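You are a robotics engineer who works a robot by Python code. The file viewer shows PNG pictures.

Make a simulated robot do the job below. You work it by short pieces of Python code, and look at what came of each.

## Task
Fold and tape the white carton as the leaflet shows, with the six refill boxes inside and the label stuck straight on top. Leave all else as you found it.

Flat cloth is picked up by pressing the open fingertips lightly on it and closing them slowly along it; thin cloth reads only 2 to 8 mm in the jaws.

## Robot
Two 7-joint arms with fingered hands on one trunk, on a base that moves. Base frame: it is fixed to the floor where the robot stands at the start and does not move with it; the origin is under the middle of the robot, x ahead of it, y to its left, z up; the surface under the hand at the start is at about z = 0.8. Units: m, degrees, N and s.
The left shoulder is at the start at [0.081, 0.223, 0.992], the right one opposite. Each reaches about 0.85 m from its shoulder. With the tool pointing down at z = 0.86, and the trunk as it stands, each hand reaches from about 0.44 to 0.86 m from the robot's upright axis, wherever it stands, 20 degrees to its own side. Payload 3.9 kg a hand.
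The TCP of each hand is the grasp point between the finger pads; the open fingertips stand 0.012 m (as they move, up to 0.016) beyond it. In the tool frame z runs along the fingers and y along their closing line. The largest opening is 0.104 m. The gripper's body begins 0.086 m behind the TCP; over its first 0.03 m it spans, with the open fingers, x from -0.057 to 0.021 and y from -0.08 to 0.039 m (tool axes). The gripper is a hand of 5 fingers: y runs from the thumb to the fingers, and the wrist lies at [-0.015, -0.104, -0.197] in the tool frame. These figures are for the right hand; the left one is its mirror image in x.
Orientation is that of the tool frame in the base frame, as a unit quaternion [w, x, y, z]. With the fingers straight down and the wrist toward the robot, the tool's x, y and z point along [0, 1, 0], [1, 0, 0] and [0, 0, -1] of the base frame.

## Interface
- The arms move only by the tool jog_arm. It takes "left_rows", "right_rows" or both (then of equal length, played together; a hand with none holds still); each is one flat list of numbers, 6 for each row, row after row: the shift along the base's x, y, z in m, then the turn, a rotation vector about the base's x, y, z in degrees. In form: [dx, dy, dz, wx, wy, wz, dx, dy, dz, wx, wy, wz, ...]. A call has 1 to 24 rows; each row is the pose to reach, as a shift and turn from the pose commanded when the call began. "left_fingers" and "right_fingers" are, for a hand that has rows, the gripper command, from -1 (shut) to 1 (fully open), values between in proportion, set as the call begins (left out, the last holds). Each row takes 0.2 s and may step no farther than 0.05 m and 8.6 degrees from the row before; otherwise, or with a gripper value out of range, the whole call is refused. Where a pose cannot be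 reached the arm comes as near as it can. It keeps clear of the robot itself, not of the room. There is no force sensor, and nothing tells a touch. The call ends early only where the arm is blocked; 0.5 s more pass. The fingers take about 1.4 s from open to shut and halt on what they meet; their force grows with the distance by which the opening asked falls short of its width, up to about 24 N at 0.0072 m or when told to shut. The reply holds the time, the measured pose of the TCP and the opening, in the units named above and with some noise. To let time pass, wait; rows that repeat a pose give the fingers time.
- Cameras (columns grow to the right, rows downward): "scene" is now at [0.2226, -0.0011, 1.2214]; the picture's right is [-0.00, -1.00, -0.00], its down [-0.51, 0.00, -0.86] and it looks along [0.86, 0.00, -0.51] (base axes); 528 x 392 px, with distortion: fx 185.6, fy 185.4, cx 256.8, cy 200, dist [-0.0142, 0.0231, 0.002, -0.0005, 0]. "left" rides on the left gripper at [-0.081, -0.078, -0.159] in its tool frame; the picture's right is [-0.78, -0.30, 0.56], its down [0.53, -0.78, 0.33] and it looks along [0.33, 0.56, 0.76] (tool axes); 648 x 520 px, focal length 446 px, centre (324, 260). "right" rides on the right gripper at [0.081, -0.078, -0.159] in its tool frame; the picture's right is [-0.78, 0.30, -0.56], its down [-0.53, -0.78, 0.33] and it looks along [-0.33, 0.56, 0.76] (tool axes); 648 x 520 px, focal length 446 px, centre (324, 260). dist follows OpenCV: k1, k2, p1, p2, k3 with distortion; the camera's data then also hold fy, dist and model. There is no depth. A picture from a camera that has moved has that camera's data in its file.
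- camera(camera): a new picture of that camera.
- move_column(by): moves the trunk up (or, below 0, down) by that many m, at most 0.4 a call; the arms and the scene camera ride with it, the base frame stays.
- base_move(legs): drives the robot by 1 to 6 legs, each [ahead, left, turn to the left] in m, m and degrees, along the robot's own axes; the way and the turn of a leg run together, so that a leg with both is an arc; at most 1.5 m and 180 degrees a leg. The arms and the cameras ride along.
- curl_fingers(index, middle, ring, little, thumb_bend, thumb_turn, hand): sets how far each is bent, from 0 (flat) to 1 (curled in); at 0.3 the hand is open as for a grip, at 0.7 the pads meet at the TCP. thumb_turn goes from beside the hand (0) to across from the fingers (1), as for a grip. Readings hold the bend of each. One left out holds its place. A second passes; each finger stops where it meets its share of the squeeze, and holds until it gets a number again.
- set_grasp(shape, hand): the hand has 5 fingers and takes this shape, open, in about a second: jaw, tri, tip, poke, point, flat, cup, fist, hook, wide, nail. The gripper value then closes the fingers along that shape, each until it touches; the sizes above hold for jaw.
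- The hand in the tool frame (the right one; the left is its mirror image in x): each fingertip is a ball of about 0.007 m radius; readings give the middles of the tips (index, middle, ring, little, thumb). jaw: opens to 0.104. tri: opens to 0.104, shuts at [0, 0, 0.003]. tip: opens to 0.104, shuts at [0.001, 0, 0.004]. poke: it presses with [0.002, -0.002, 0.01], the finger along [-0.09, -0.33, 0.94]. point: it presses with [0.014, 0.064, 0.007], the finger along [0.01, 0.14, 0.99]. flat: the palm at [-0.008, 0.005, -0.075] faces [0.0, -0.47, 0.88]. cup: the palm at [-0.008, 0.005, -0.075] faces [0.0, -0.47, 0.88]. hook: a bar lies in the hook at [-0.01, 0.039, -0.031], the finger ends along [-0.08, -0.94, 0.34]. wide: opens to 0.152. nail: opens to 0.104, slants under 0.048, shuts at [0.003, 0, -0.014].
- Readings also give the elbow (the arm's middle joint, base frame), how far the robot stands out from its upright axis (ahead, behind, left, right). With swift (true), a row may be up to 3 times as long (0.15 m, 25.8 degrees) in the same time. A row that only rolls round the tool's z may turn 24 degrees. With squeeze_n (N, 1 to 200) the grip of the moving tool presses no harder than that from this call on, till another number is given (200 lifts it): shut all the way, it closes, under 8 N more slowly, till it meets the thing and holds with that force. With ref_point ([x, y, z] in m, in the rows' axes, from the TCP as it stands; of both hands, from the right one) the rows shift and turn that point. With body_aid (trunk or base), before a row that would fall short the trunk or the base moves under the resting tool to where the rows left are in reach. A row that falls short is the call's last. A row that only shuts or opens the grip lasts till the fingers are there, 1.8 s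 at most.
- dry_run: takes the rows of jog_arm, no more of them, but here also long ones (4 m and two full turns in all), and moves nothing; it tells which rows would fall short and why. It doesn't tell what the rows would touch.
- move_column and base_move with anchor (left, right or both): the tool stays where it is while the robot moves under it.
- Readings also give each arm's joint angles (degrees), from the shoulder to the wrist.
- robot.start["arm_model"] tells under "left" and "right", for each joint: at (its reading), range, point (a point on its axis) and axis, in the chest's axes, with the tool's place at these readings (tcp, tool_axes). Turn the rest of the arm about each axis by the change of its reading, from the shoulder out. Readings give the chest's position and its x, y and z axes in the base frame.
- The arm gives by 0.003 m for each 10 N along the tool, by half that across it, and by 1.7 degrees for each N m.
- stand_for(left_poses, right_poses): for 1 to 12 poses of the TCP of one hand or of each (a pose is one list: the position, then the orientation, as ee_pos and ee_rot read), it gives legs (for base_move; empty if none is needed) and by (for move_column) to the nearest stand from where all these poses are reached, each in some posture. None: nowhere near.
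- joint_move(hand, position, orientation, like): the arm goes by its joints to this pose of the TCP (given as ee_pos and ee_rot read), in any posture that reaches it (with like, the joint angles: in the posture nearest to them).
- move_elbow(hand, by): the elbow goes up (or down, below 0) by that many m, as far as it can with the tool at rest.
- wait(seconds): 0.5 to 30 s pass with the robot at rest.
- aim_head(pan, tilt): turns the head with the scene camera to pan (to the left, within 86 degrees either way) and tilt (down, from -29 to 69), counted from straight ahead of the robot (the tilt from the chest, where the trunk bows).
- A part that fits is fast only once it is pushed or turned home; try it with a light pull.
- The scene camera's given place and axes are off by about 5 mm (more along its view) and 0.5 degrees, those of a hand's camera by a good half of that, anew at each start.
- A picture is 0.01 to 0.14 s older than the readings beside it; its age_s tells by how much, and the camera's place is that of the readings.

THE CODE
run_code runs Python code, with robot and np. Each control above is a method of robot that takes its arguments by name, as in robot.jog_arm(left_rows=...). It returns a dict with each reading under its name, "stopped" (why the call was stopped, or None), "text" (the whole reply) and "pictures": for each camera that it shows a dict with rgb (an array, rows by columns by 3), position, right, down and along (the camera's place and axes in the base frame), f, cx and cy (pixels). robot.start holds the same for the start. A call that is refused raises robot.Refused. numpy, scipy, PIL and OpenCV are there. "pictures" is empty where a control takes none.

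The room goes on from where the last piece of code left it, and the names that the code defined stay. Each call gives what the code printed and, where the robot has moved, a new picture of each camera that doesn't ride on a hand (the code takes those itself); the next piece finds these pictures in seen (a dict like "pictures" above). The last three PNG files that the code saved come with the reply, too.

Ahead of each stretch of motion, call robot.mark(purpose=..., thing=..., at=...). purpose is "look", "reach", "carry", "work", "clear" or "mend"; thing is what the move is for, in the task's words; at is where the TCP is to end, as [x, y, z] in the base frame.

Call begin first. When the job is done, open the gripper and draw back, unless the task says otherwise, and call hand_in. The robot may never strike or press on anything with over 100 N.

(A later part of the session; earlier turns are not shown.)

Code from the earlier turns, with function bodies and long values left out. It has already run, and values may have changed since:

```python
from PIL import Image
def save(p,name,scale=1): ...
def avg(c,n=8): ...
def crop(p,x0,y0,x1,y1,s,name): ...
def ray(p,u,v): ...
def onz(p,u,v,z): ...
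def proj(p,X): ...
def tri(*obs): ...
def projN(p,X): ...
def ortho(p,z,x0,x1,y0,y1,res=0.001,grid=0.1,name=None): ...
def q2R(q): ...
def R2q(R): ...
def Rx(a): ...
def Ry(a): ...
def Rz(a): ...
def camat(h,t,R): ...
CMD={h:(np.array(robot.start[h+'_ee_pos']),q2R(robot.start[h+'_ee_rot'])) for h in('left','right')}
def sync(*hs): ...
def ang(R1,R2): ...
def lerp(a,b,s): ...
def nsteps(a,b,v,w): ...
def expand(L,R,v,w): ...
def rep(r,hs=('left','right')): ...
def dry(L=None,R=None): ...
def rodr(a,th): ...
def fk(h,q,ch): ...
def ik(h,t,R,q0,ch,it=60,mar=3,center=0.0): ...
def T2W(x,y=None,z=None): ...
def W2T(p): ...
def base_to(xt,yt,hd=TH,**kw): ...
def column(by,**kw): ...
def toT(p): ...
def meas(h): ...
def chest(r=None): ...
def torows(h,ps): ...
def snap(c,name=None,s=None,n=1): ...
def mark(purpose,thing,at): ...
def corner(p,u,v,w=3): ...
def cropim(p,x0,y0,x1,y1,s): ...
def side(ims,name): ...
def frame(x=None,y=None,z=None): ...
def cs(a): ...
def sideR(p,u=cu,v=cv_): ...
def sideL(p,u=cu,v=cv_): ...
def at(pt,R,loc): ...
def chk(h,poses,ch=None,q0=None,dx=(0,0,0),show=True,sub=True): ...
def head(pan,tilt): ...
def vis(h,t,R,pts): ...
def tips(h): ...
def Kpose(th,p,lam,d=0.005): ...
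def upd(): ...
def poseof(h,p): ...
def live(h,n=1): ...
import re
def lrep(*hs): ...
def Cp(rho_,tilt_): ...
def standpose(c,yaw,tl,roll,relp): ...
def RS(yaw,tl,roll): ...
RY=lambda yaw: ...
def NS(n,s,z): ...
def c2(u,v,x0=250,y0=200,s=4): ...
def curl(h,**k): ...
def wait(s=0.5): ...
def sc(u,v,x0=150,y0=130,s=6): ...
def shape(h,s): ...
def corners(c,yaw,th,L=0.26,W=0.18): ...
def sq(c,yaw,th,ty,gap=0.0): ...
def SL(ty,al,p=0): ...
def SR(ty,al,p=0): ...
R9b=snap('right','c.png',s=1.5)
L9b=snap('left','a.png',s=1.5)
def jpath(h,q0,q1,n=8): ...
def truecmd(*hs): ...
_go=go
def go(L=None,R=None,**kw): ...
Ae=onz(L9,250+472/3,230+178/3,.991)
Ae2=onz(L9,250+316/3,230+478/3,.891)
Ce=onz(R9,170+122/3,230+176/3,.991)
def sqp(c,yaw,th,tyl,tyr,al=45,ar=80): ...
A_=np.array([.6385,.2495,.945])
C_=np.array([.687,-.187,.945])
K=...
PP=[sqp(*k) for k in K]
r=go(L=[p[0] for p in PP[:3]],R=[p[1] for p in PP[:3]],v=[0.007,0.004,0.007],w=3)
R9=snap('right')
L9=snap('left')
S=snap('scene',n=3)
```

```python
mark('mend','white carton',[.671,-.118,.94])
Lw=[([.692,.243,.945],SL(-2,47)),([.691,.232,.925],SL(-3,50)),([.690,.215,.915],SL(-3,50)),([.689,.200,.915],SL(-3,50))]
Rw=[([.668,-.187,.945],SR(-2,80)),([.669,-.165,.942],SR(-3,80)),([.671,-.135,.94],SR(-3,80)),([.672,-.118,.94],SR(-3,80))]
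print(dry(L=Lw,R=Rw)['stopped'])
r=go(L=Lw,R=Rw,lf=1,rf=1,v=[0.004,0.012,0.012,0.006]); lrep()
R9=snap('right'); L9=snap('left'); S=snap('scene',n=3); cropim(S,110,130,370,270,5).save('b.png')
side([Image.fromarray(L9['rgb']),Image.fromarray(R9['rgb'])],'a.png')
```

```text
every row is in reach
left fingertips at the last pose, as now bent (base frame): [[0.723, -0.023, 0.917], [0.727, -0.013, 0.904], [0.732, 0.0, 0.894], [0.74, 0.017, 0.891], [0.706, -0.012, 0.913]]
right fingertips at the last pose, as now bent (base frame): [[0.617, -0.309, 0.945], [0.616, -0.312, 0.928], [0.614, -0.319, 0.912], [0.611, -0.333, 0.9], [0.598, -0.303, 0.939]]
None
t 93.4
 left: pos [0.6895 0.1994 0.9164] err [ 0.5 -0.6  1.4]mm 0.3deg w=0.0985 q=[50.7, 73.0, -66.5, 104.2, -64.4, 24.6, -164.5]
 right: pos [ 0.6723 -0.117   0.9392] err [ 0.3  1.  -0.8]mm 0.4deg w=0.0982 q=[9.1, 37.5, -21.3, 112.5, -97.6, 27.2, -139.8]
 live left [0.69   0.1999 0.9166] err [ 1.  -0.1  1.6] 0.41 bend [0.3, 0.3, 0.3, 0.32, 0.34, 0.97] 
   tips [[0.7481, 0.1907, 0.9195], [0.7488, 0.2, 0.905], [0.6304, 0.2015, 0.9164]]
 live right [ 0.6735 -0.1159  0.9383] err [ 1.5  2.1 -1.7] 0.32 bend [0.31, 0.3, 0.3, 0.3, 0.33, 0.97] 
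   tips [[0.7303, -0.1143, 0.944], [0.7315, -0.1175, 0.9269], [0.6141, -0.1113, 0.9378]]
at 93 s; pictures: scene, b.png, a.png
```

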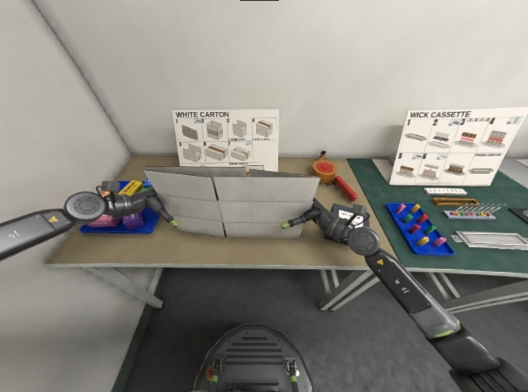

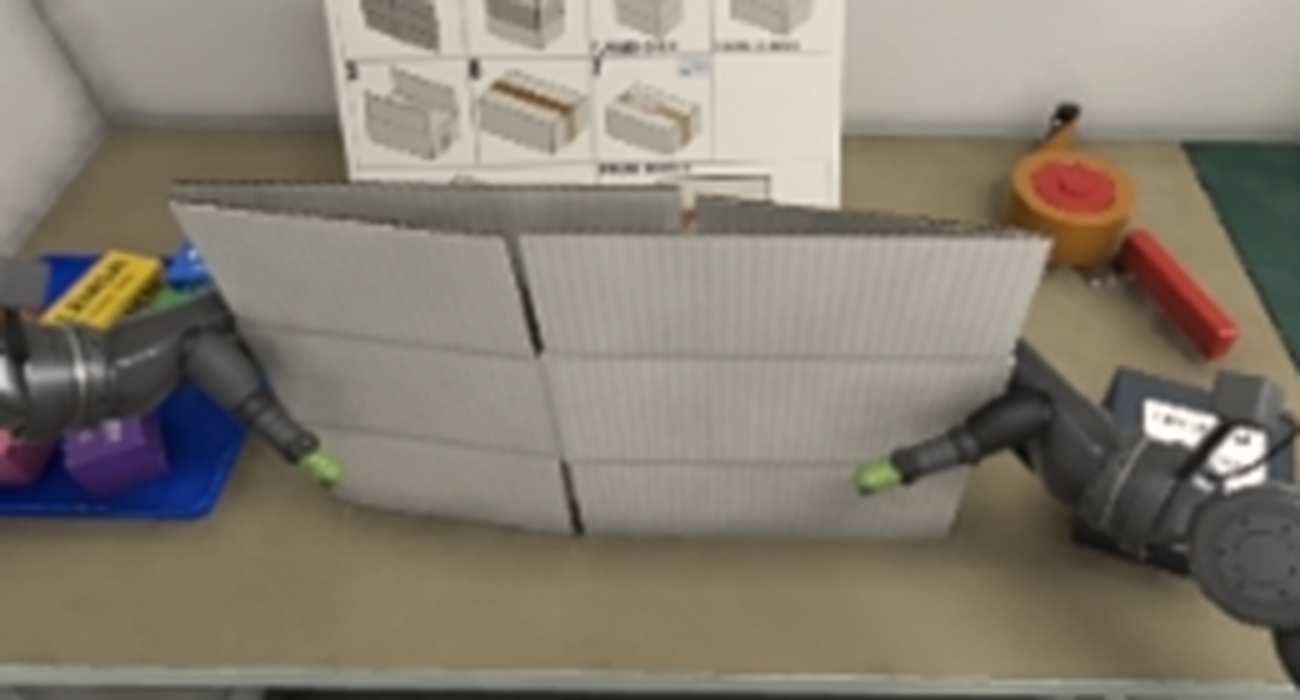

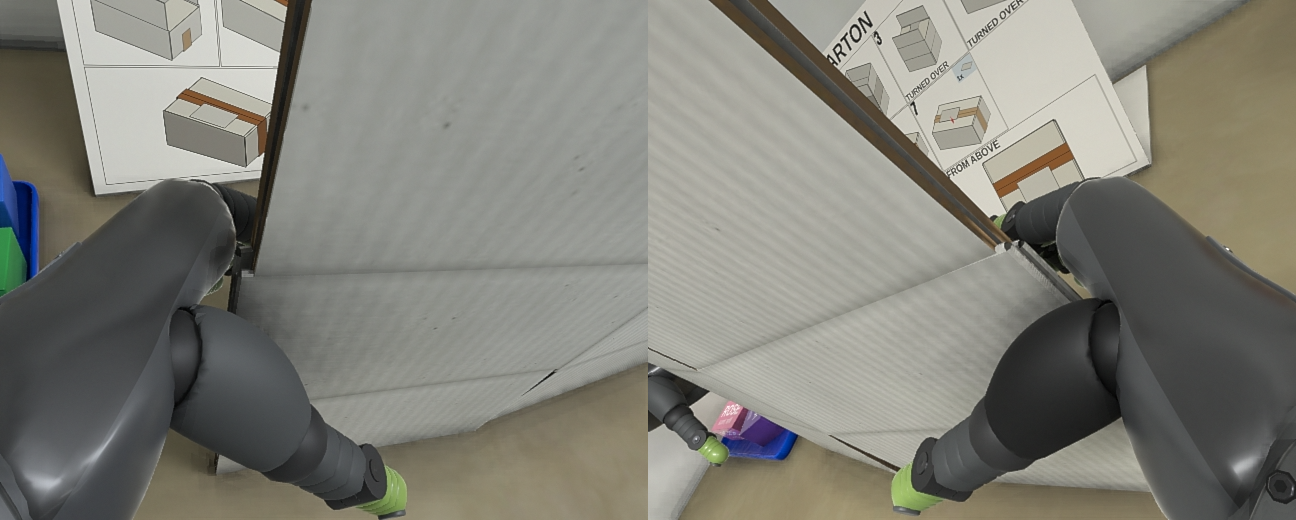

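```python
mark('work','white carton',[.674,-.105,.94])
r=go(L=[([.690,.188,.915],SL(-3,50))],R=[([.674,-.105,.94],SR(-3,80))],v=0.004); lrep()
R9=snap('right'); L9=snap('left'); S=snap('scene',n=3); cropim(S,110,130,370,270,5).save('b.png')
side([Image.fromarray(L9['rgb']),Image.fromarray(R9['rgb'])],'a.png')
```

```text
t 94.6
 left: pos [0.6904 0.1881 0.9154] err [0.4 0.1 0.4]mm 0.4deg w=0.0985 q=[51.8, 72.1, -67.9, 105.1, -68.1, 23.4, -160.6]
 right: pos [ 0.6757 -0.1061  0.9397] err [ 1.7 -1.1 -0.3]mm 0.4deg w=0.0982 q=[10.1, 36.0, -22.5, 112.5, -101.3, 27.3, -137.0]
 live left [0.6901 0.1887 0.9145] err [ 0.1  0.7 -0.5] 0.48 bend [0.3, 0.3, 0.3, 0.32, 0.34, 0.97] 
   tips [[0.7483, 0.1796, 0.9173], [0.749, 0.1888, 0.9028], [0.6305, 0.1902, 0.9143]]
 live right [ 0.6753 -0.1046  0.9399] err [ 1.3  0.4 -0.1] 0.26 bend [0.31, 0.3, 0.3, 0.3, 0.33, 0.97] 
   tips [[0.7321, -0.1028, 0.9455], [0.7333, -0.1061, 0.9284], [0.6159, -0.1003, 0.9395]]
at 95 s; pictures: scene, b.png, a.png
```

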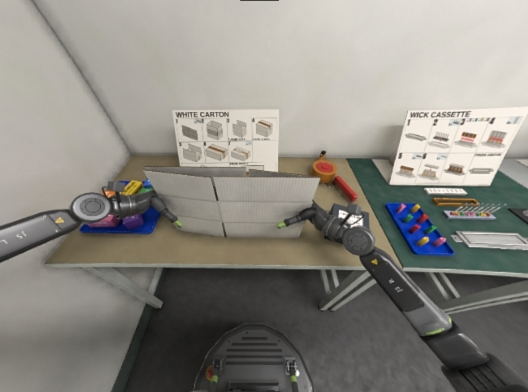

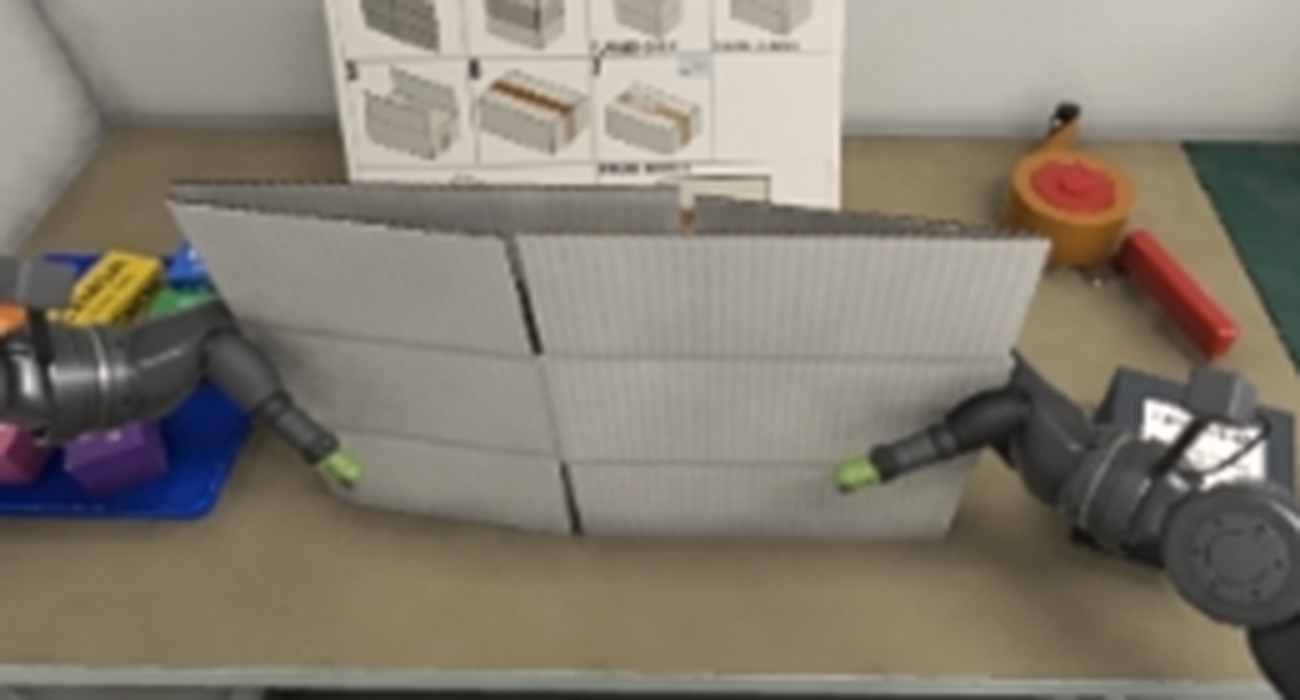

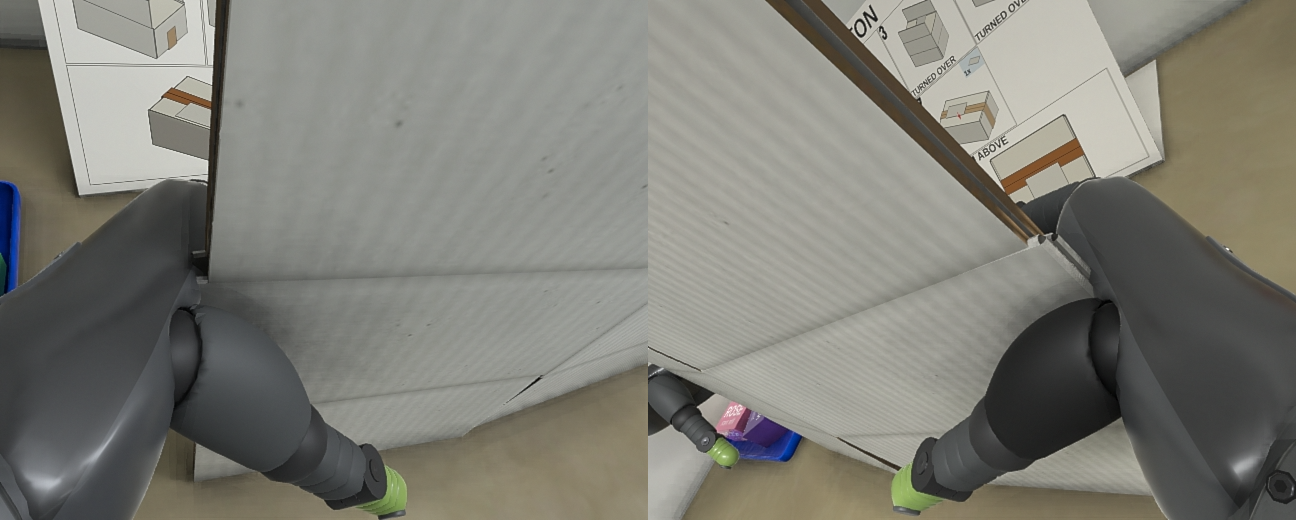

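```python
mark('work','white carton',[.675,-.090,.94])
r=go(L=[([.692,.173,.915],SL(-3,50))],R=[([.675,-.090,.94],SR(-3,80))],v=0.004); lrep()
R9=snap('right'); L9=snap('left'); S=snap('scene',n=3); cropim(S,110,130,370,270,5).save('b.png')
side([Image.fromarray(L9['rgb']),Image.fromarray(R9['rgb'])],'a.png')
```

```text
t 95.9
 left: pos [0.6933 0.1747 0.9201] err [1.3 1.7 5.1]mm 1.0deg w=0.0985 q=[53.0, 70.7, -68.8, 105.5, -71.2, 22.9, -156.7]
 right: pos [ 0.6782 -0.0973  0.9447] err [ 3.2 -7.3  4.7]mm 0.5deg w=0.0971 q=[11.1, 34.7, -23.2, 112.6, -104.7, 27.6, -134.4]
 live left [0.6927 0.1752 0.9194] err [0.7 2.2 4.4] 0.89 bend [0.3, 0.3, 0.3, 0.32, 0.34, 0.97] 
   tips [[0.7508, 0.1661, 0.9226], [0.7516, 0.1752, 0.9079], [0.6329, 0.1766, 0.9178]]
 live right [ 0.6773 -0.0965  0.9431] err [ 2.3 -6.5  3.1] 0.6 bend [0.31, 0.3, 0.3, 0.3, 0.34, 0.97] 
   tips [[0.7341, -0.0948, 0.9492], [0.7354, -0.0981, 0.9321], [0.6188, -0.0909, 0.9417]]
at 99 s; pictures: scene, b.png, a.png
```

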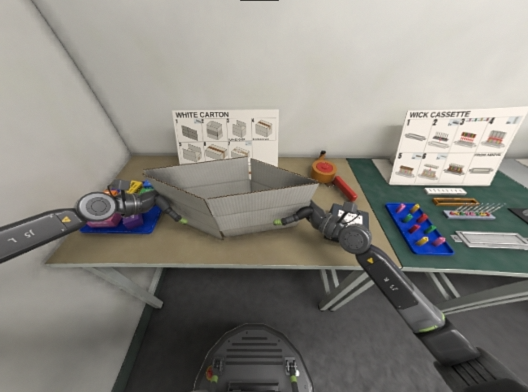

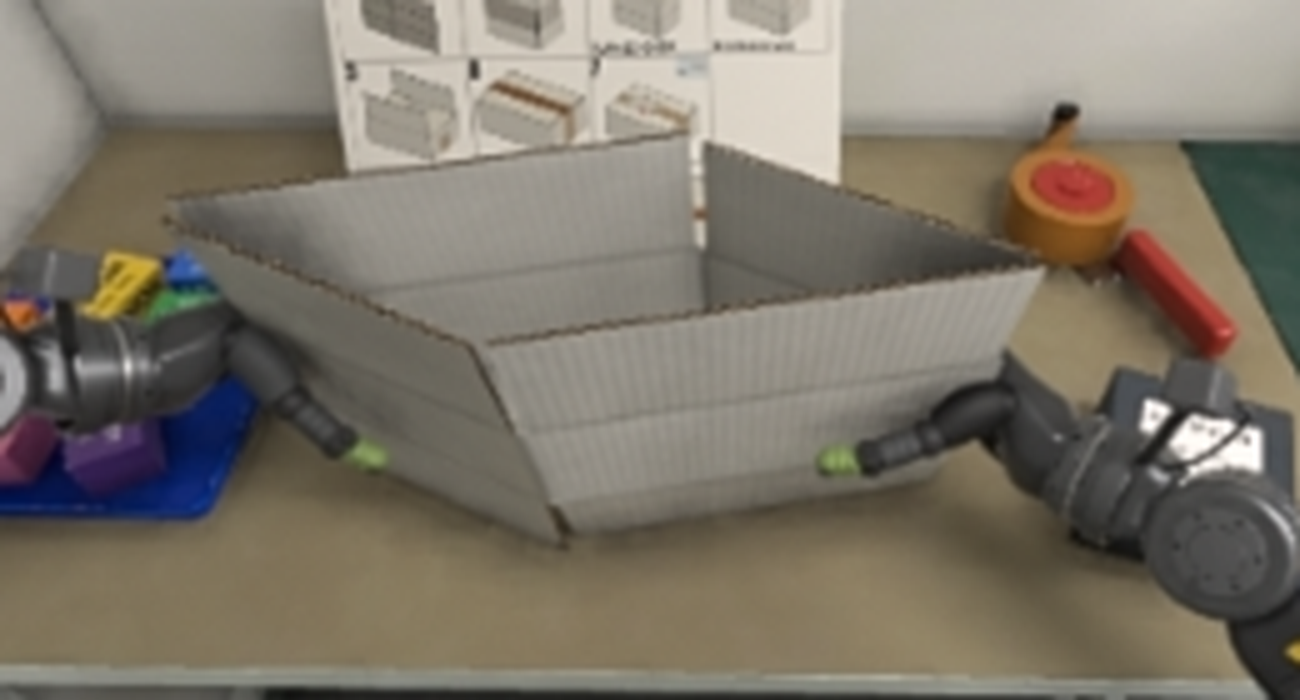

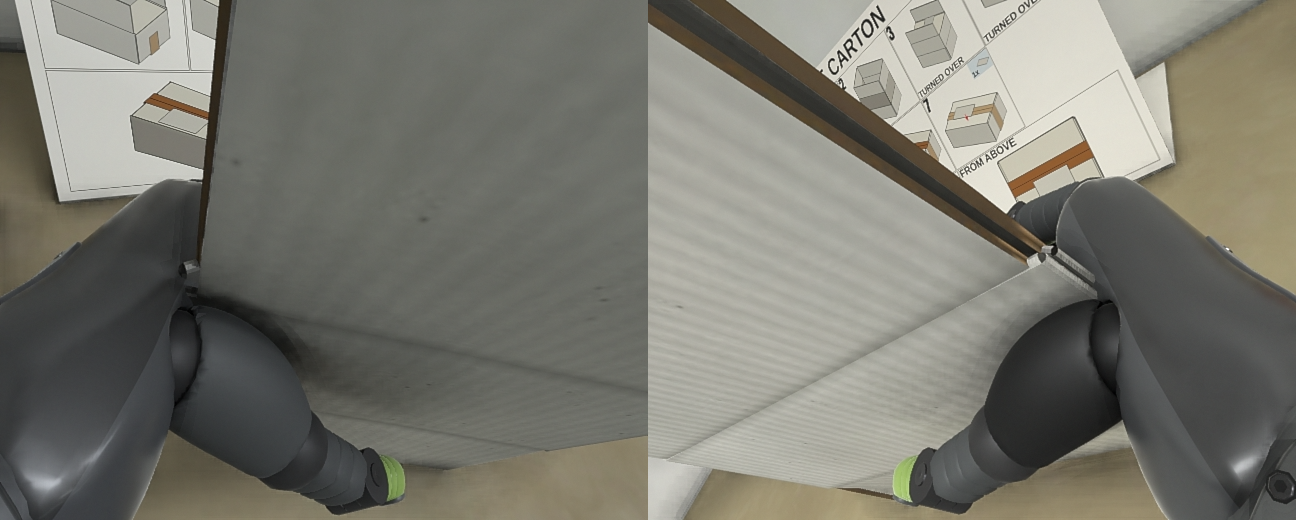

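```python
from scipy.optimize import least_squares
S=snap('scene',n=10); R9=snap('right'); L9=snap('left')
def tube(par,L=0.26,W=0.18):
    cx,cy,cz,yaw,th,rx,ry=par; A,B,C,D=corners((0,0,0),0,th,L,W); M=Rz(yaw)@Ry(ry)@Rx(rx)
    return lambda nm,h: np.array([cx,cy,cz])+M@(dict(A=A,B=B,C=C,D=D)[nm]+[0,0,h])
def s5(u,v): return 110+u/5-0.4,130+v/5-0.4
obs=[('A',.141,S,s5(166,208)),('B',.141,S,s5(697,136)),('C',.141,S,s5(1045,264)),('D',.141,S,s5(481,344)),('D',.05,S,s5(524,436)),('D',-.05,S,s5(552,505)),('D',-.141,S,s5(566,543)),('B',.05,S,s5(702,248)),('C',-.141,S,s5(930,478)),('C',.05,R9,(1043-648,252)),('A',.05,L9,(192,277))]
def fit(obs,x0):
    f=lambda x:np.concatenate([(proj(p,tube(x)(nm,h))-uv)*(1 if 'dist' in p else 0.15) for nm,h,p,uv in obs])
    s=least_squares(f,x0); print('fit',s.x.round(3),'res',s.fun.round(1)); return s.x
xt=fit(obs,[.68,.03,.94,5,40,0,0])
for nm in 'ABCD': print(nm,tube(xt)(nm,-.141),tube(xt)(nm,0))
cropim(S,110,130,370,270,5).save('b.png'); lrep()
```

```text
fit [  0.676   0.033   0.955  12.056  35.147  -1.015 -12.179] res [-1.2  1.3  0.8  0.8  0.5 -0.6  1.9  1.2  0.4  0.1  0.3 -0.1  1.3  1.5 -0.  -0.3 -0.8  1.2 -0.6 -0.5 -1.5 -1.6]
A [0.7135 0.2463 0.8245] [0.6839 0.2425 0.9623]
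B [ 0.7668 -0.0081  0.829 ] [ 0.7372 -0.0119  0.9669]
C [ 0.6979 -0.1733  0.8097] [ 0.6683 -0.1771  0.9475]
D [0.6446 0.0811 0.8052] [0.615  0.0773 0.943 ]
 live left [0.6924 0.1751 0.9192] err [0.4 2.1 4.2] 0.78 bend [0.3, 0.3, 0.3, 0.32, 0.34, 0.97] 
   tips [[0.7506, 0.166, 0.9222], [0.7513, 0.1751, 0.9076], [0.6326, 0.1765, 0.9176]]
 live right [ 0.6778 -0.0959  0.9438] err [ 2.8 -5.9  3.8] 0.58 bend [0.31, 0.3, 0.3, 0.3, 0.34, 0.97] 
   tips [[0.7347, -0.0941, 0.9498], [0.7359, -0.0974, 0.9327], [0.6193, -0.0903, 0.9425]]
at 108 s; pictures: b.png
```

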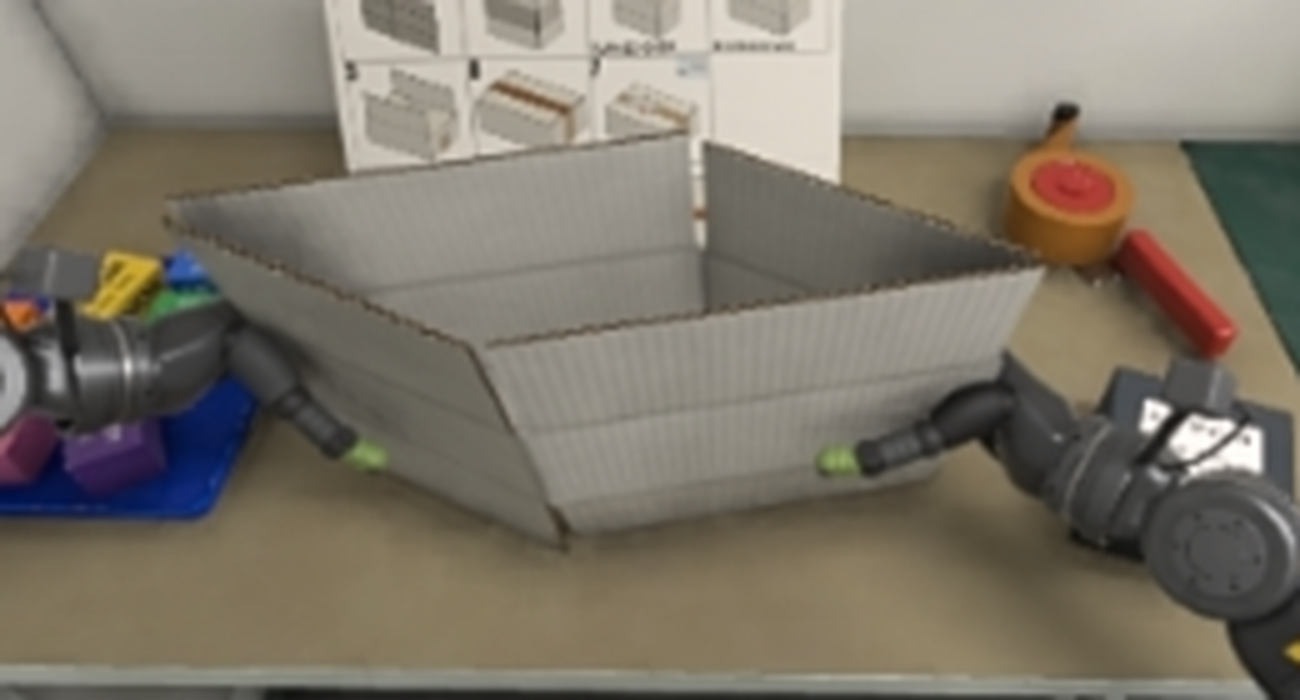

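```python
def rigid(h,M,c,d=(0,0,0)):
    t,R=CMD[h]; c=np.array(c,float); return (c+M@(t-c)+np.array(d,float),M@R)
c=[0.676,0.033,0.965]
L1=rigid('left',Ry(12),c,(0.015,0,-0.010)); R1_=rigid('right',Ry(12),c,(0.015,0,-0.008))
L2_=(L1[0]+[0,0.018,0.002],L1[1]); R2_=(R1_[0]+[0,-0.022,0.002],R1_[1])
print(dry(L=[L1,L2_],R=[R1_,R2_])['stopped'])
mark('mend','white carton',R2_[0])
r=go(L=[L1,L2_],R=[R1_,R2_],v=[0.006,0.005],w=3); lrep()
R9=snap('right'); L9=snap('left'); S=snap('scene',n=3); cropim(S,110,130,370,270,5).save('b.png')
side([Image.fromarray(L9['rgb']),Image.fromarray(R9['rgb'])],'a.png')
```

```text
every row is in reach
left fingertips at the last pose, as now bent (base frame): [[0.773, -0.05, 0.895], [0.775, -0.04, 0.882], [0.777, -0.027, 0.872], [0.783, -0.002, 0.872], [0.67, -0.006, 0.917]]
right fingertips at the last pose, as now bent (base frame): [[0.676, -0.325, 0.928], [0.673, -0.326, 0.911], [0.669, -0.332, 0.896], [0.657, -0.351, 0.885], [0.571, -0.289, 0.947]]
None
t 112.6
 left: pos [0.6963 0.1902 0.905 ] err [ 0.  -0.8  0.2]mm 0.2deg w=0.0974 q=[56.7, 68.0, -69.6, 99.0, -69.7, 35.8, -151.0]
 right: pos [ 0.6867 -0.1117  0.9328] err [ 1.8  0.3 -2. ]mm 0.5deg w=0.1012 q=[13.8, 36.1, -21.8, 111.1, -106.7, 37.2, -120.9]
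 live left [0.697  0.1904 0.9038] err [ 0.8 -0.6 -0.9] 0.43 bend [0.3, 0.3, 0.3, 0.31, 0.34, 0.97] 
   tips [[0.7546, 0.1815, 0.8945], [0.7522, 0.1907, 0.8801], [0.6389, 0.1925, 0.9146]]
 live right [ 0.6868 -0.1109  0.9332] err [ 2.   1.1 -1.6] 0.35 bend [0.31, 0.3, 0.3, 0.3, 0.32, 0.97] 
   tips [[0.7436, -0.1093, 0.9267], [0.7411, -0.1126, 0.9098], [0.6293, -0.1051, 0.9446]]
at 116 s; pictures: scene, b.png, a.png
```

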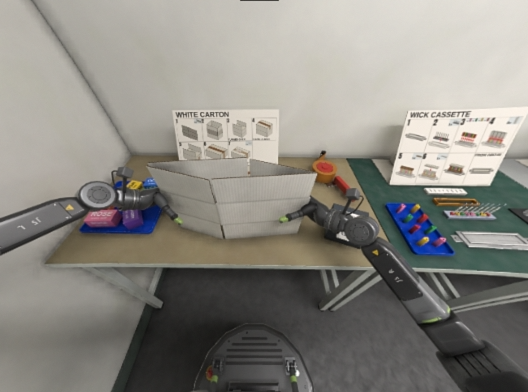

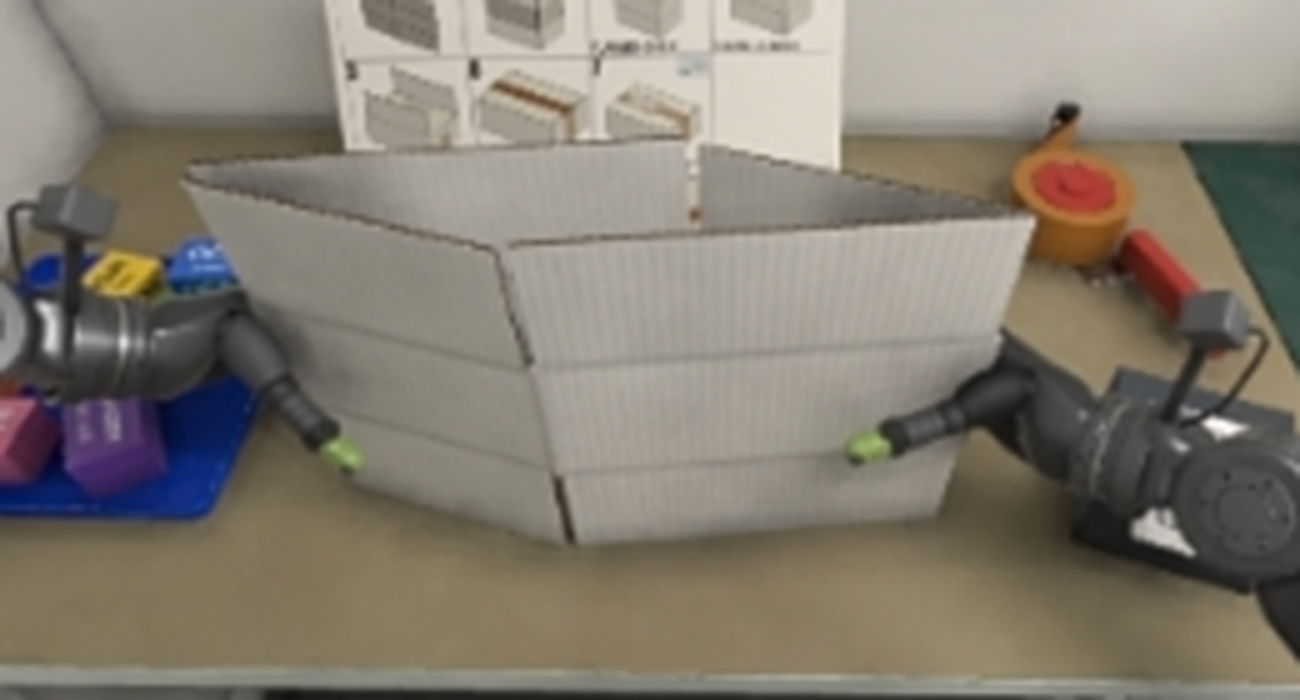

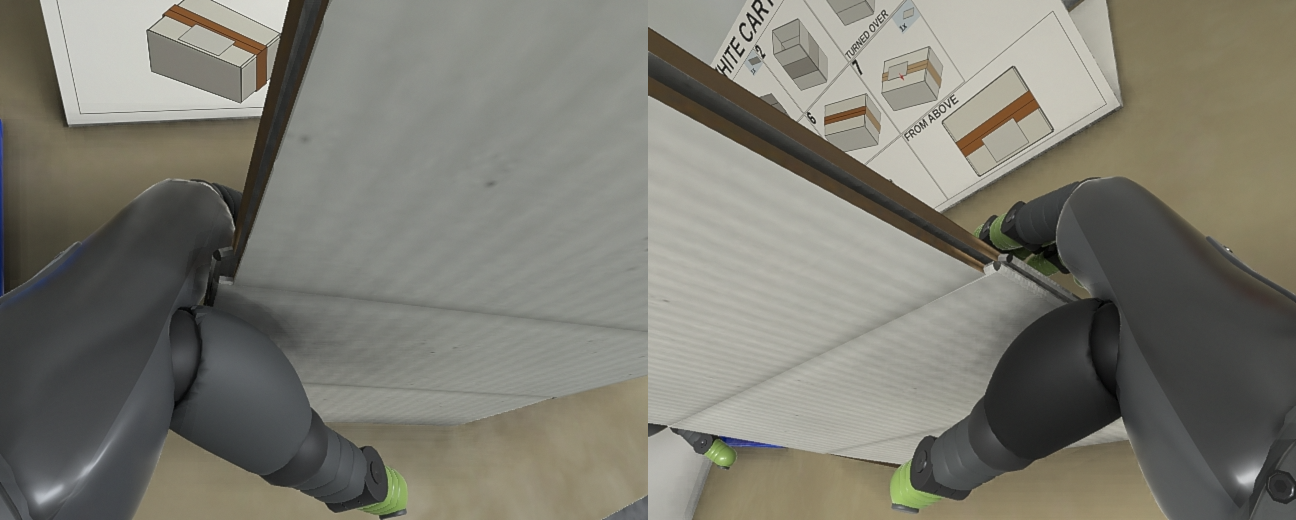

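```python
obs=[('A',.141,S,s5(186,171)),('B',.141,S,s5(693,142)),('C',.141,S,s5(1034,216)),('D',.141,S,s5(502,246)),('D',.05,S,s5(534,366)),('D',-.05,S,s5(556,476)),('D',-.141,S,s5(572,544)),('C',-.141,S,s5(938,515)),('C',.05,R9,(998-648,261)),('A',.05,L9,(219,268))]
xt=fit(obs,[.68,.03,.94,5,25,0,0])
Ae=onz(L9,219,268,.991); Ce=onz(R9,998-648,261,.991); print(Ae,Ce,np.linalg.norm(Ae-Ce))
mark('reach','white carton',[Ce[0],Ce[1]-0.025,.945])
Lw=[([.697,.245,.93],SL(-3,47,-5)),([Ae[0]+.002,Ae[1]+.028,.952],SL(-3,47))]
Rw=[([.682,-.17,.94],SR(-3,80,-5)),([Ce[0]-.002,Ce[1]-.026,.945],SR(-3,80))]
print(dry(L=Lw,R=Rw)['stopped'])
r=go(L=Lw[:1],R=Rw[:1],v=0.03,quiet=True)
r=go(L=Lw[1:]+Lw[1:]*4,R=Rw[1:]+Rw[1:]*4,lf=-0.965,rf=-0.965,v=0.02); print(r['left_fingertips'],r['right_fingertips']); lrep()
R9=snap('right'); L9=snap('left'); S=snap('scene',n=3); cropim(S,110,130,370,270,5).save('b.png')
side([cropim(L9,250,230,470,460,3),cropim(R9,170,230,390,460,3)],'a.png')
```

```text
fit [ 0.687  0.036  0.947  7.151 23.192  1.414 -0.271] res [-0.5  0.5  0.4  0.9  0.4 -0.4  1.5 -0.1  0.3  0.9  0.2 -0.3  0.1  0.8 -1.  -0.1 -1.  -0.1 -0.4 -0.6]
[0.6996 0.2474 0.991 ] [ 0.6773 -0.1831  0.991 ] 0.43106494617717067
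every row is in reach
left fingertips at the last pose, as now bent (base frame): [[0.804, 0.029, 0.954], [0.808, 0.039, 0.941], [0.813, 0.052, 0.932], [0.819, 0.076, 0.933], [0.696, 0.075, 0.952]]
right fingertips at the last pose, as now bent (base frame): [[0.638, -0.415, 0.95], [0.639, -0.417, 0.933], [0.638, -0.424, 0.918], [0.628, -0.443, 0.906], [0.529, -0.377, 0.944]]
None
t 119.7
 left: pos [0.7026 0.2737 0.9523] err [ 1.  -1.7  0.3]mm 0.3deg w=0.0564 q=[45.8, 76.1, -52.4, 96.3, -58.5, 38.7, -172.4]
 right: pos [ 0.676  -0.2088  0.9439] err [ 0.7  0.2 -1.1]mm 0.3deg w=0.0687 q=[3.4, 41.2, -6.1, 106.9, -75.3, 38.3, -158.5]
[[-0.0067, 0.0342, 0.0037], [0.0114, 0.0359, 0.004], [0.0276, 0.0334, 0.0007], [0.0428, 0.0327, -0.0121], [0.0007, -0.0347, 0.0032]] [[0.0057, 0.0557, 0.0034], [-0.0106, 0.0368, 0.0035], [-0.0262, 0.0348, -0.0003], [-0.0419, 0.0423, -0.0129], [-0.0005, -0.0347, 0.0029]]
 live left [0.7011 0.2741 0.9518] err [-0.5 -1.3 -0.2] 0.44 bend [0.49, 0.48, 0.5, 0.53, 0.48, 1.0] 
   tips [[0.7348, 0.2649, 0.9539], [0.7371, 0.2769, 0.9405], [0.6663, 0.2742, 0.9493]]
 live right [ 0.6781 -0.2087  0.9432] err [ 2.8  0.4 -1.8] 0.35 bend [0.32, 0.47, 0.5, 0.45, 0.48, 1.0] 
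   tips [[0.734, -0.2073, 0.9482], [0.715, -0.2091, 0.9322], [0.6436, -0.2041, 0.9421]]
at 123 s; pictures: scene, b.png, a.png
```

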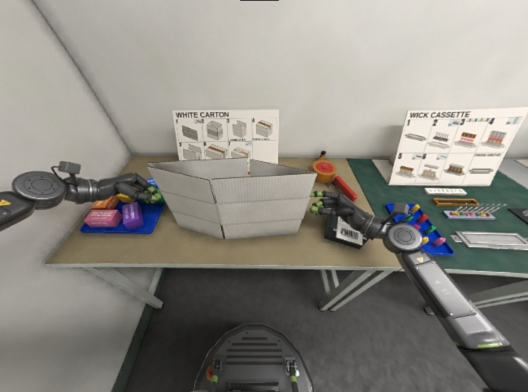

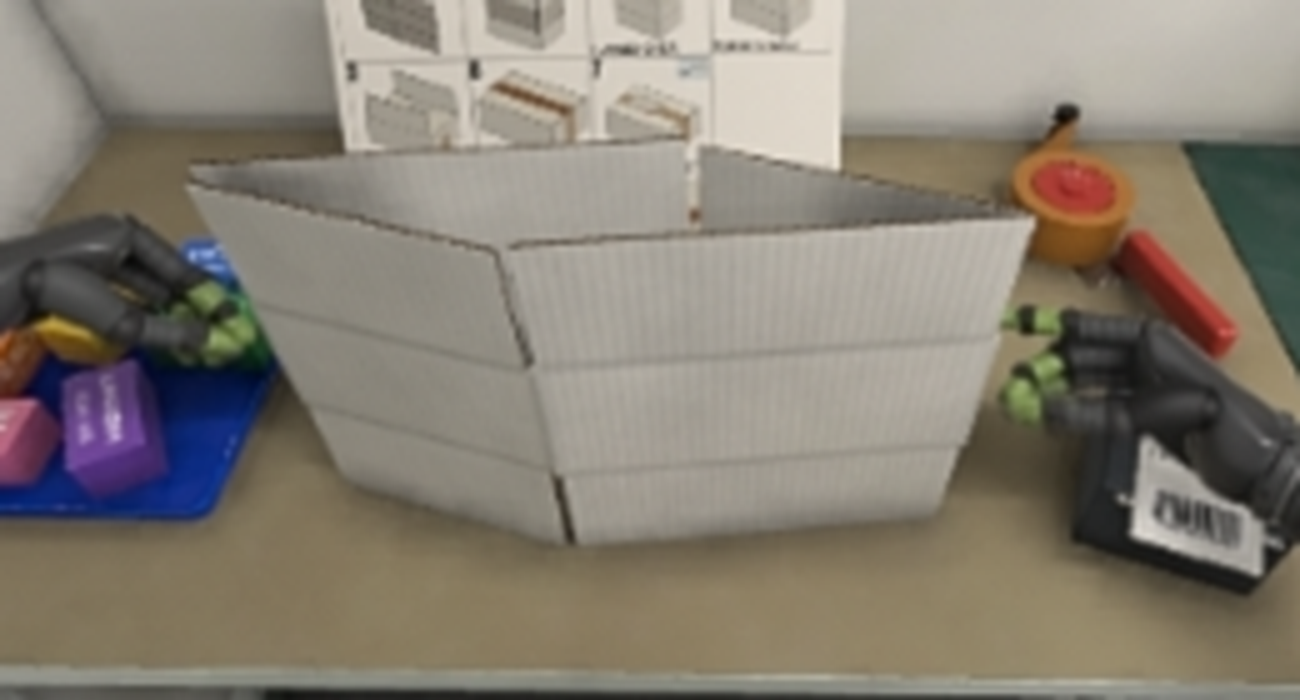

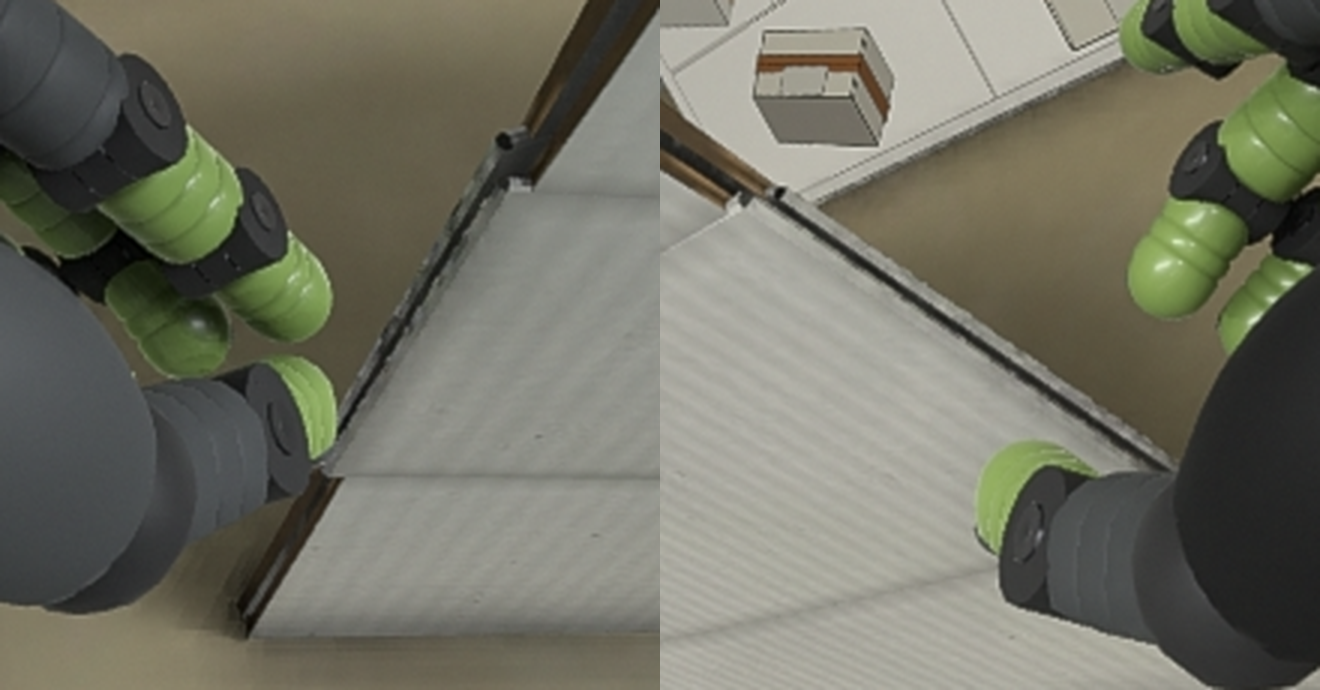

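```python
tR=CMD['right'][0]
r=go(R=[(tR+[0,0.001,0],None),(tR+[0,0.002,0],None),(tR+[0,0.003,0],None),(tR+[0,0.004,0],None)],rf=-0.95); print(r['left_fingertips'],r['right_fingertips']); lrep()
R9=snap('right'); L9=snap('left')
side([cropim(L9,250,230,470,460,3),cropim(R9,170,230,390,460,3)],'a.png')
```

```text
t 126.1
 right: pos [ 0.6763 -0.2042  0.9456] err [1.  0.8 0.6]mm 0.5deg w=0.0017 q=[3.4, 41.1, -6.8, 107.6, -76.6, 37.1, -157.3]
[[-0.0047, 0.0033, 0.0044], [0.0119, 0.0038, 0.0025], [0.0279, 0.0041, 0.0002], [0.0428, 0.0062, -0.0119], [0.0026, 0.0002, 0.0009]] [[0.0056, 0.0094, 0.0034], [-0.0109, 0.0079, 0.0032], [-0.0282, 0.0079, 0.0], [-0.0419, 0.0113, -0.0128], [-0.0007, -0.0094, 0.0035]]
 live left [0.701  0.2741 0.9518] err [-0.6 -1.3 -0.2] 0.45 bend [0.7, 0.71, 0.71, 0.71, 0.73, 1.0] 
   tips [[0.7039, 0.2675, 0.9522], [0.705, 0.2802, 0.9413], [0.7012, 0.2752, 0.9492]]
 live right [ 0.6775 -0.2045  0.9443] err [ 2.2  0.6 -0.7] 0.32 bend [0.68, 0.69, 0.7, 0.69, 0.69, 1.0] 
   tips [[0.6871, -0.2007, 0.9492], [0.6854, -0.2037, 0.933], [0.6683, -0.2007, 0.943]]
at 126 s; pictures: scene, a.png
```

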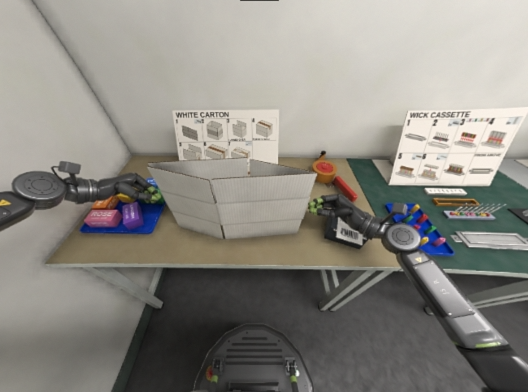

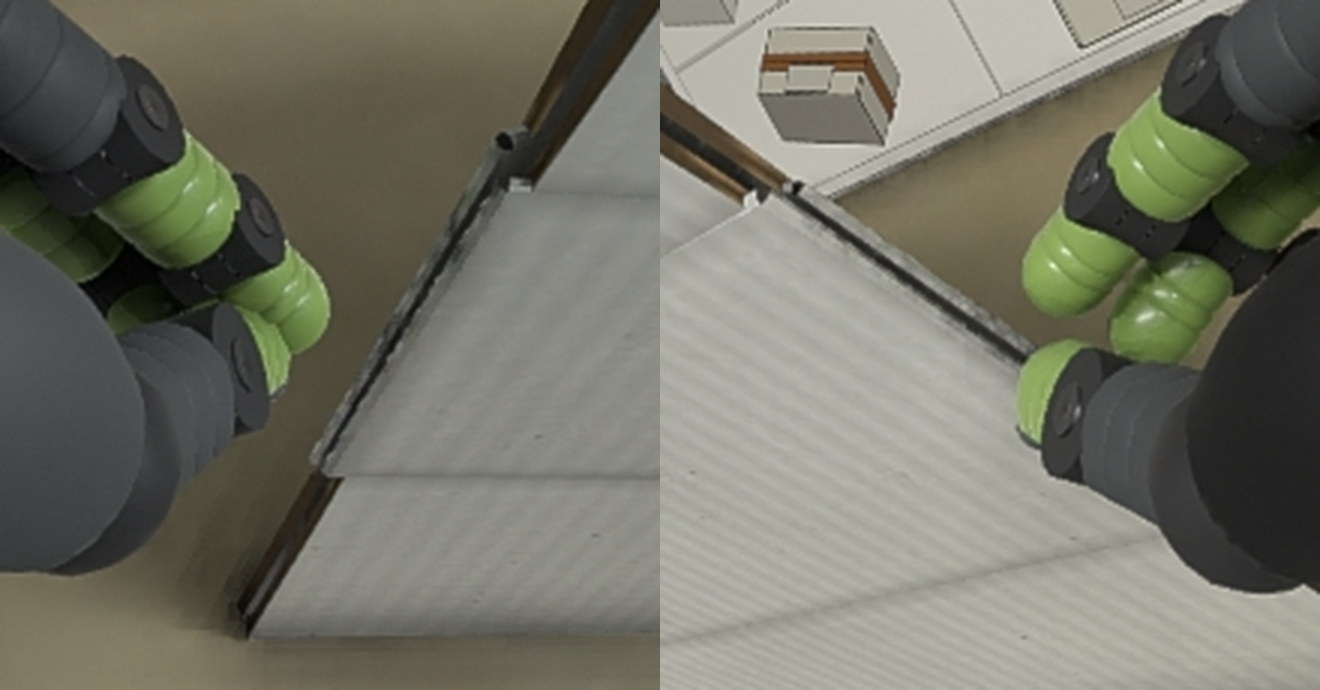

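```python
def sqp(c,yaw,th,tyl,tyr,al=45,ar=80):
    A,B,C,D=corners(c,yaw,th); d=(A-C)/np.linalg.norm(A-C)
    return (A+d*0.011+[0.0006,0.001,0.008],SL(tyl,al)),(C-d*0.009-[0.002,0.0005,0],SR(tyr,ar))
K=[((.6885,.032,.945),6.4,23,-3,-3),((.691,.03,.945),9,36,-3,-4),((.697,.025,.945),9.5,52,-5,-7),((.707,.015,.945),7,72,-8,-12),((.72,.005,.945),3,90,-10,-15),((.722,.0,.945),1,103,-12,-18)]
PP=[sqp(*k) for k in K]; print(PP[0][0][0],PP[0][1][0])
print(dry(L=[p[0] for p in PP],R=[p[1] for p in PP])['stopped'])
mark('reach','white carton',PP[0][0][0])
tL=CMD['left'][0]
r=go(L=[(tL+[0,-0.002*i,0],None) for i in(1,2,3)],lf=-0.94,quiet=True); print(r['left_fingertips'])
if r['left_fingertips'][4][1]<-0.006 and r['left_fingertips'][0][1]>0.006:
    mark('work','white carton',PP[2][1][0])
    r=go(L=[p[0] for p in PP[:3]],R=[p[1] for p in PP[:3]],v=[0.005,0.004,0.007],w=3); print(r['left_fingertips'],r['right_fingertips']); lrep()
R9=snap('right'); L9=snap('left'); S=snap('scene',n=3); cropim(S,110,130,370,270,5).save('b.png')
side([cropim(L9,250,230,470,460,3),cropim(R9,170,230,390,460,3)],'a.png')
```

```text
[0.7009 0.2594 0.953 ] [ 0.6748 -0.1929  0.945 ]
every row is in reach
left fingertips at the last pose, as now bent (base frame): [[0.815, -0.134, 0.954], [0.821, -0.122, 0.943], [0.827, -0.111, 0.933], [0.839, -0.095, 0.931], [0.815, -0.125, 0.951]]
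right fingertips at the last pose, as now bent (base frame): [[0.576, -0.3, 0.95], [0.573, -0.302, 0.933], [0.569, -0.308, 0.917], [0.564, -0.321, 0.905], [0.56, -0.292, 0.944]]
None
[[-0.0055, 0.0074, 0.0044], [0.0105, 0.0085, 0.0046], [0.0276, 0.0087, -0.0001], [0.0418, 0.0115, -0.0127], [0.0001, -0.0094, 0.0039]]
t 129.8
 left: pos [0.74   0.233  0.9542] err [0.9 1.7 1.2]mm 0.6deg w=0.0036 q=[52.9, 66.7, -54.8, 92.9, -70.7, 41.8, -162.9]
 right: pos [ 0.6552 -0.1813  0.9452] err [ 1.3 -2.4  0.2]mm 0.2deg w=0.0022 q=[-1.7, 42.5, -9.4, 116.1, -87.9, 27.4, -146.6]
[[-0.0073, 0.011, 0.005], [0.0105, 0.0085, 0.0046], [0.0276, 0.0087, -0.0001], [0.0433, 0.0103, -0.0122], [0.0011, -0.0112, 0.0029]] [[0.0056, 0.0094, 0.0034], [-0.0112, 0.0084, 0.0041], [-0.0282, 0.0079, 0.0], [-0.0419, 0.0113, -0.0128], [0.0006, -0.0098, 0.0021]]
 live left [0.7381 0.2329 0.9536] err [-1.1  1.6  0.6] 0.82 bend [0.66, 0.68, 0.69, 0.69, 0.68, 1.0] 
   tips [[0.7483, 0.2234, 0.9552], [0.7468, 0.2363, 0.9428], [0.7268, 0.2326, 0.9509]]
 live right [ 0.6554 -0.1788  0.9445] err [ 1.5  0.1 -0.5] 0.27 bend [0.69, 0.69, 0.69, 0.69, 0.69, 1.0] 
   tips [[0.6652, -0.1757, 0.9494], [0.664, -0.1778, 0.9328], [0.6459, -0.1755, 0.9447]]
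at 130 s; pictures: scene, b.png, a.png
```

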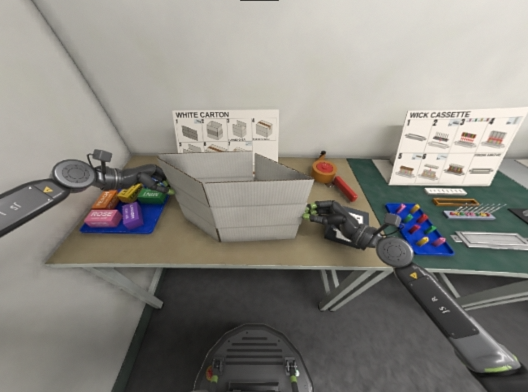

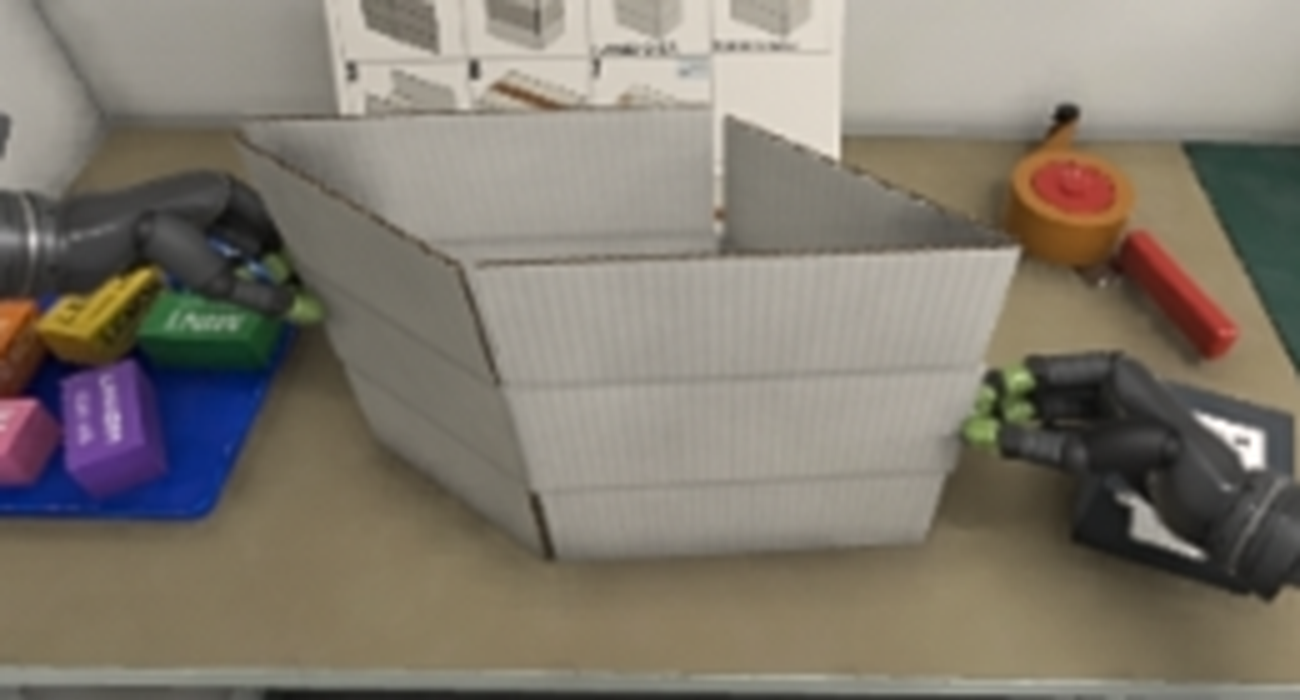

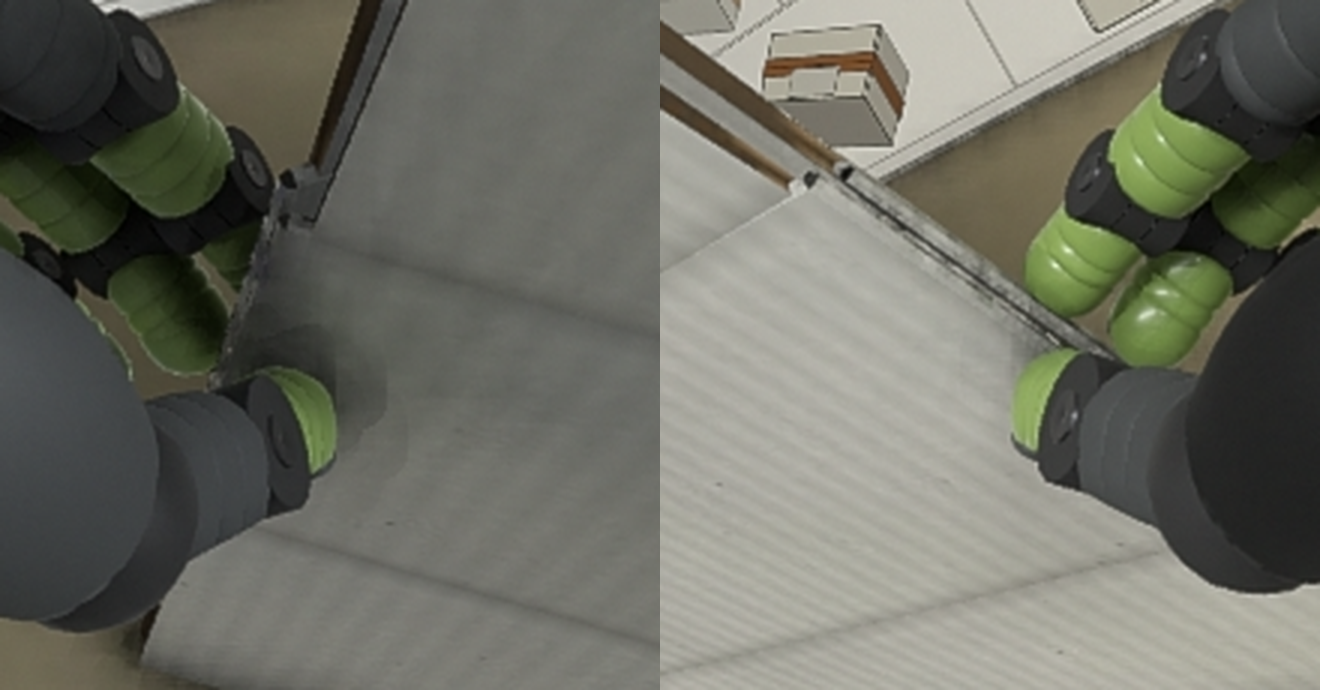

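```python
import inspect
print(K)
print(CMD)
S=snap('scene','S.png',2)
```

```text
[((0.6885, 0.032, 0.945), 6.4, 23, -3, -3), ((0.691, 0.03, 0.945), 9, 36, -3, -4), ((0.697, 0.025, 0.945), 9.5, 52, -5, -7), ((0.707, 0.015, 0.945), 7, 72, -8, -12), ((0.72, 0.005, 0.945), 3, 90, -10, -15), ((0.722, 0.0, 0.945), 1, 103, -12, -18)]
{'left': (array([0.7391, 0.2314, 0.953 ]), array([[ 0.0616,  0.9962, -0.0616],
       [ 0.7044, -0.0872, -0.7044],
       [-0.7071,  0.    , -0.7071]])), 'right': (array([ 0.6539, -0.1789,  0.945 ]), array([[ 0.0212,  0.9925,  0.12  ],
       [ 0.1724, -0.1219,  0.9775],
       [ 0.9848,  0.    , -0.1736]]))}
at 130 s; pictures: S.png
```

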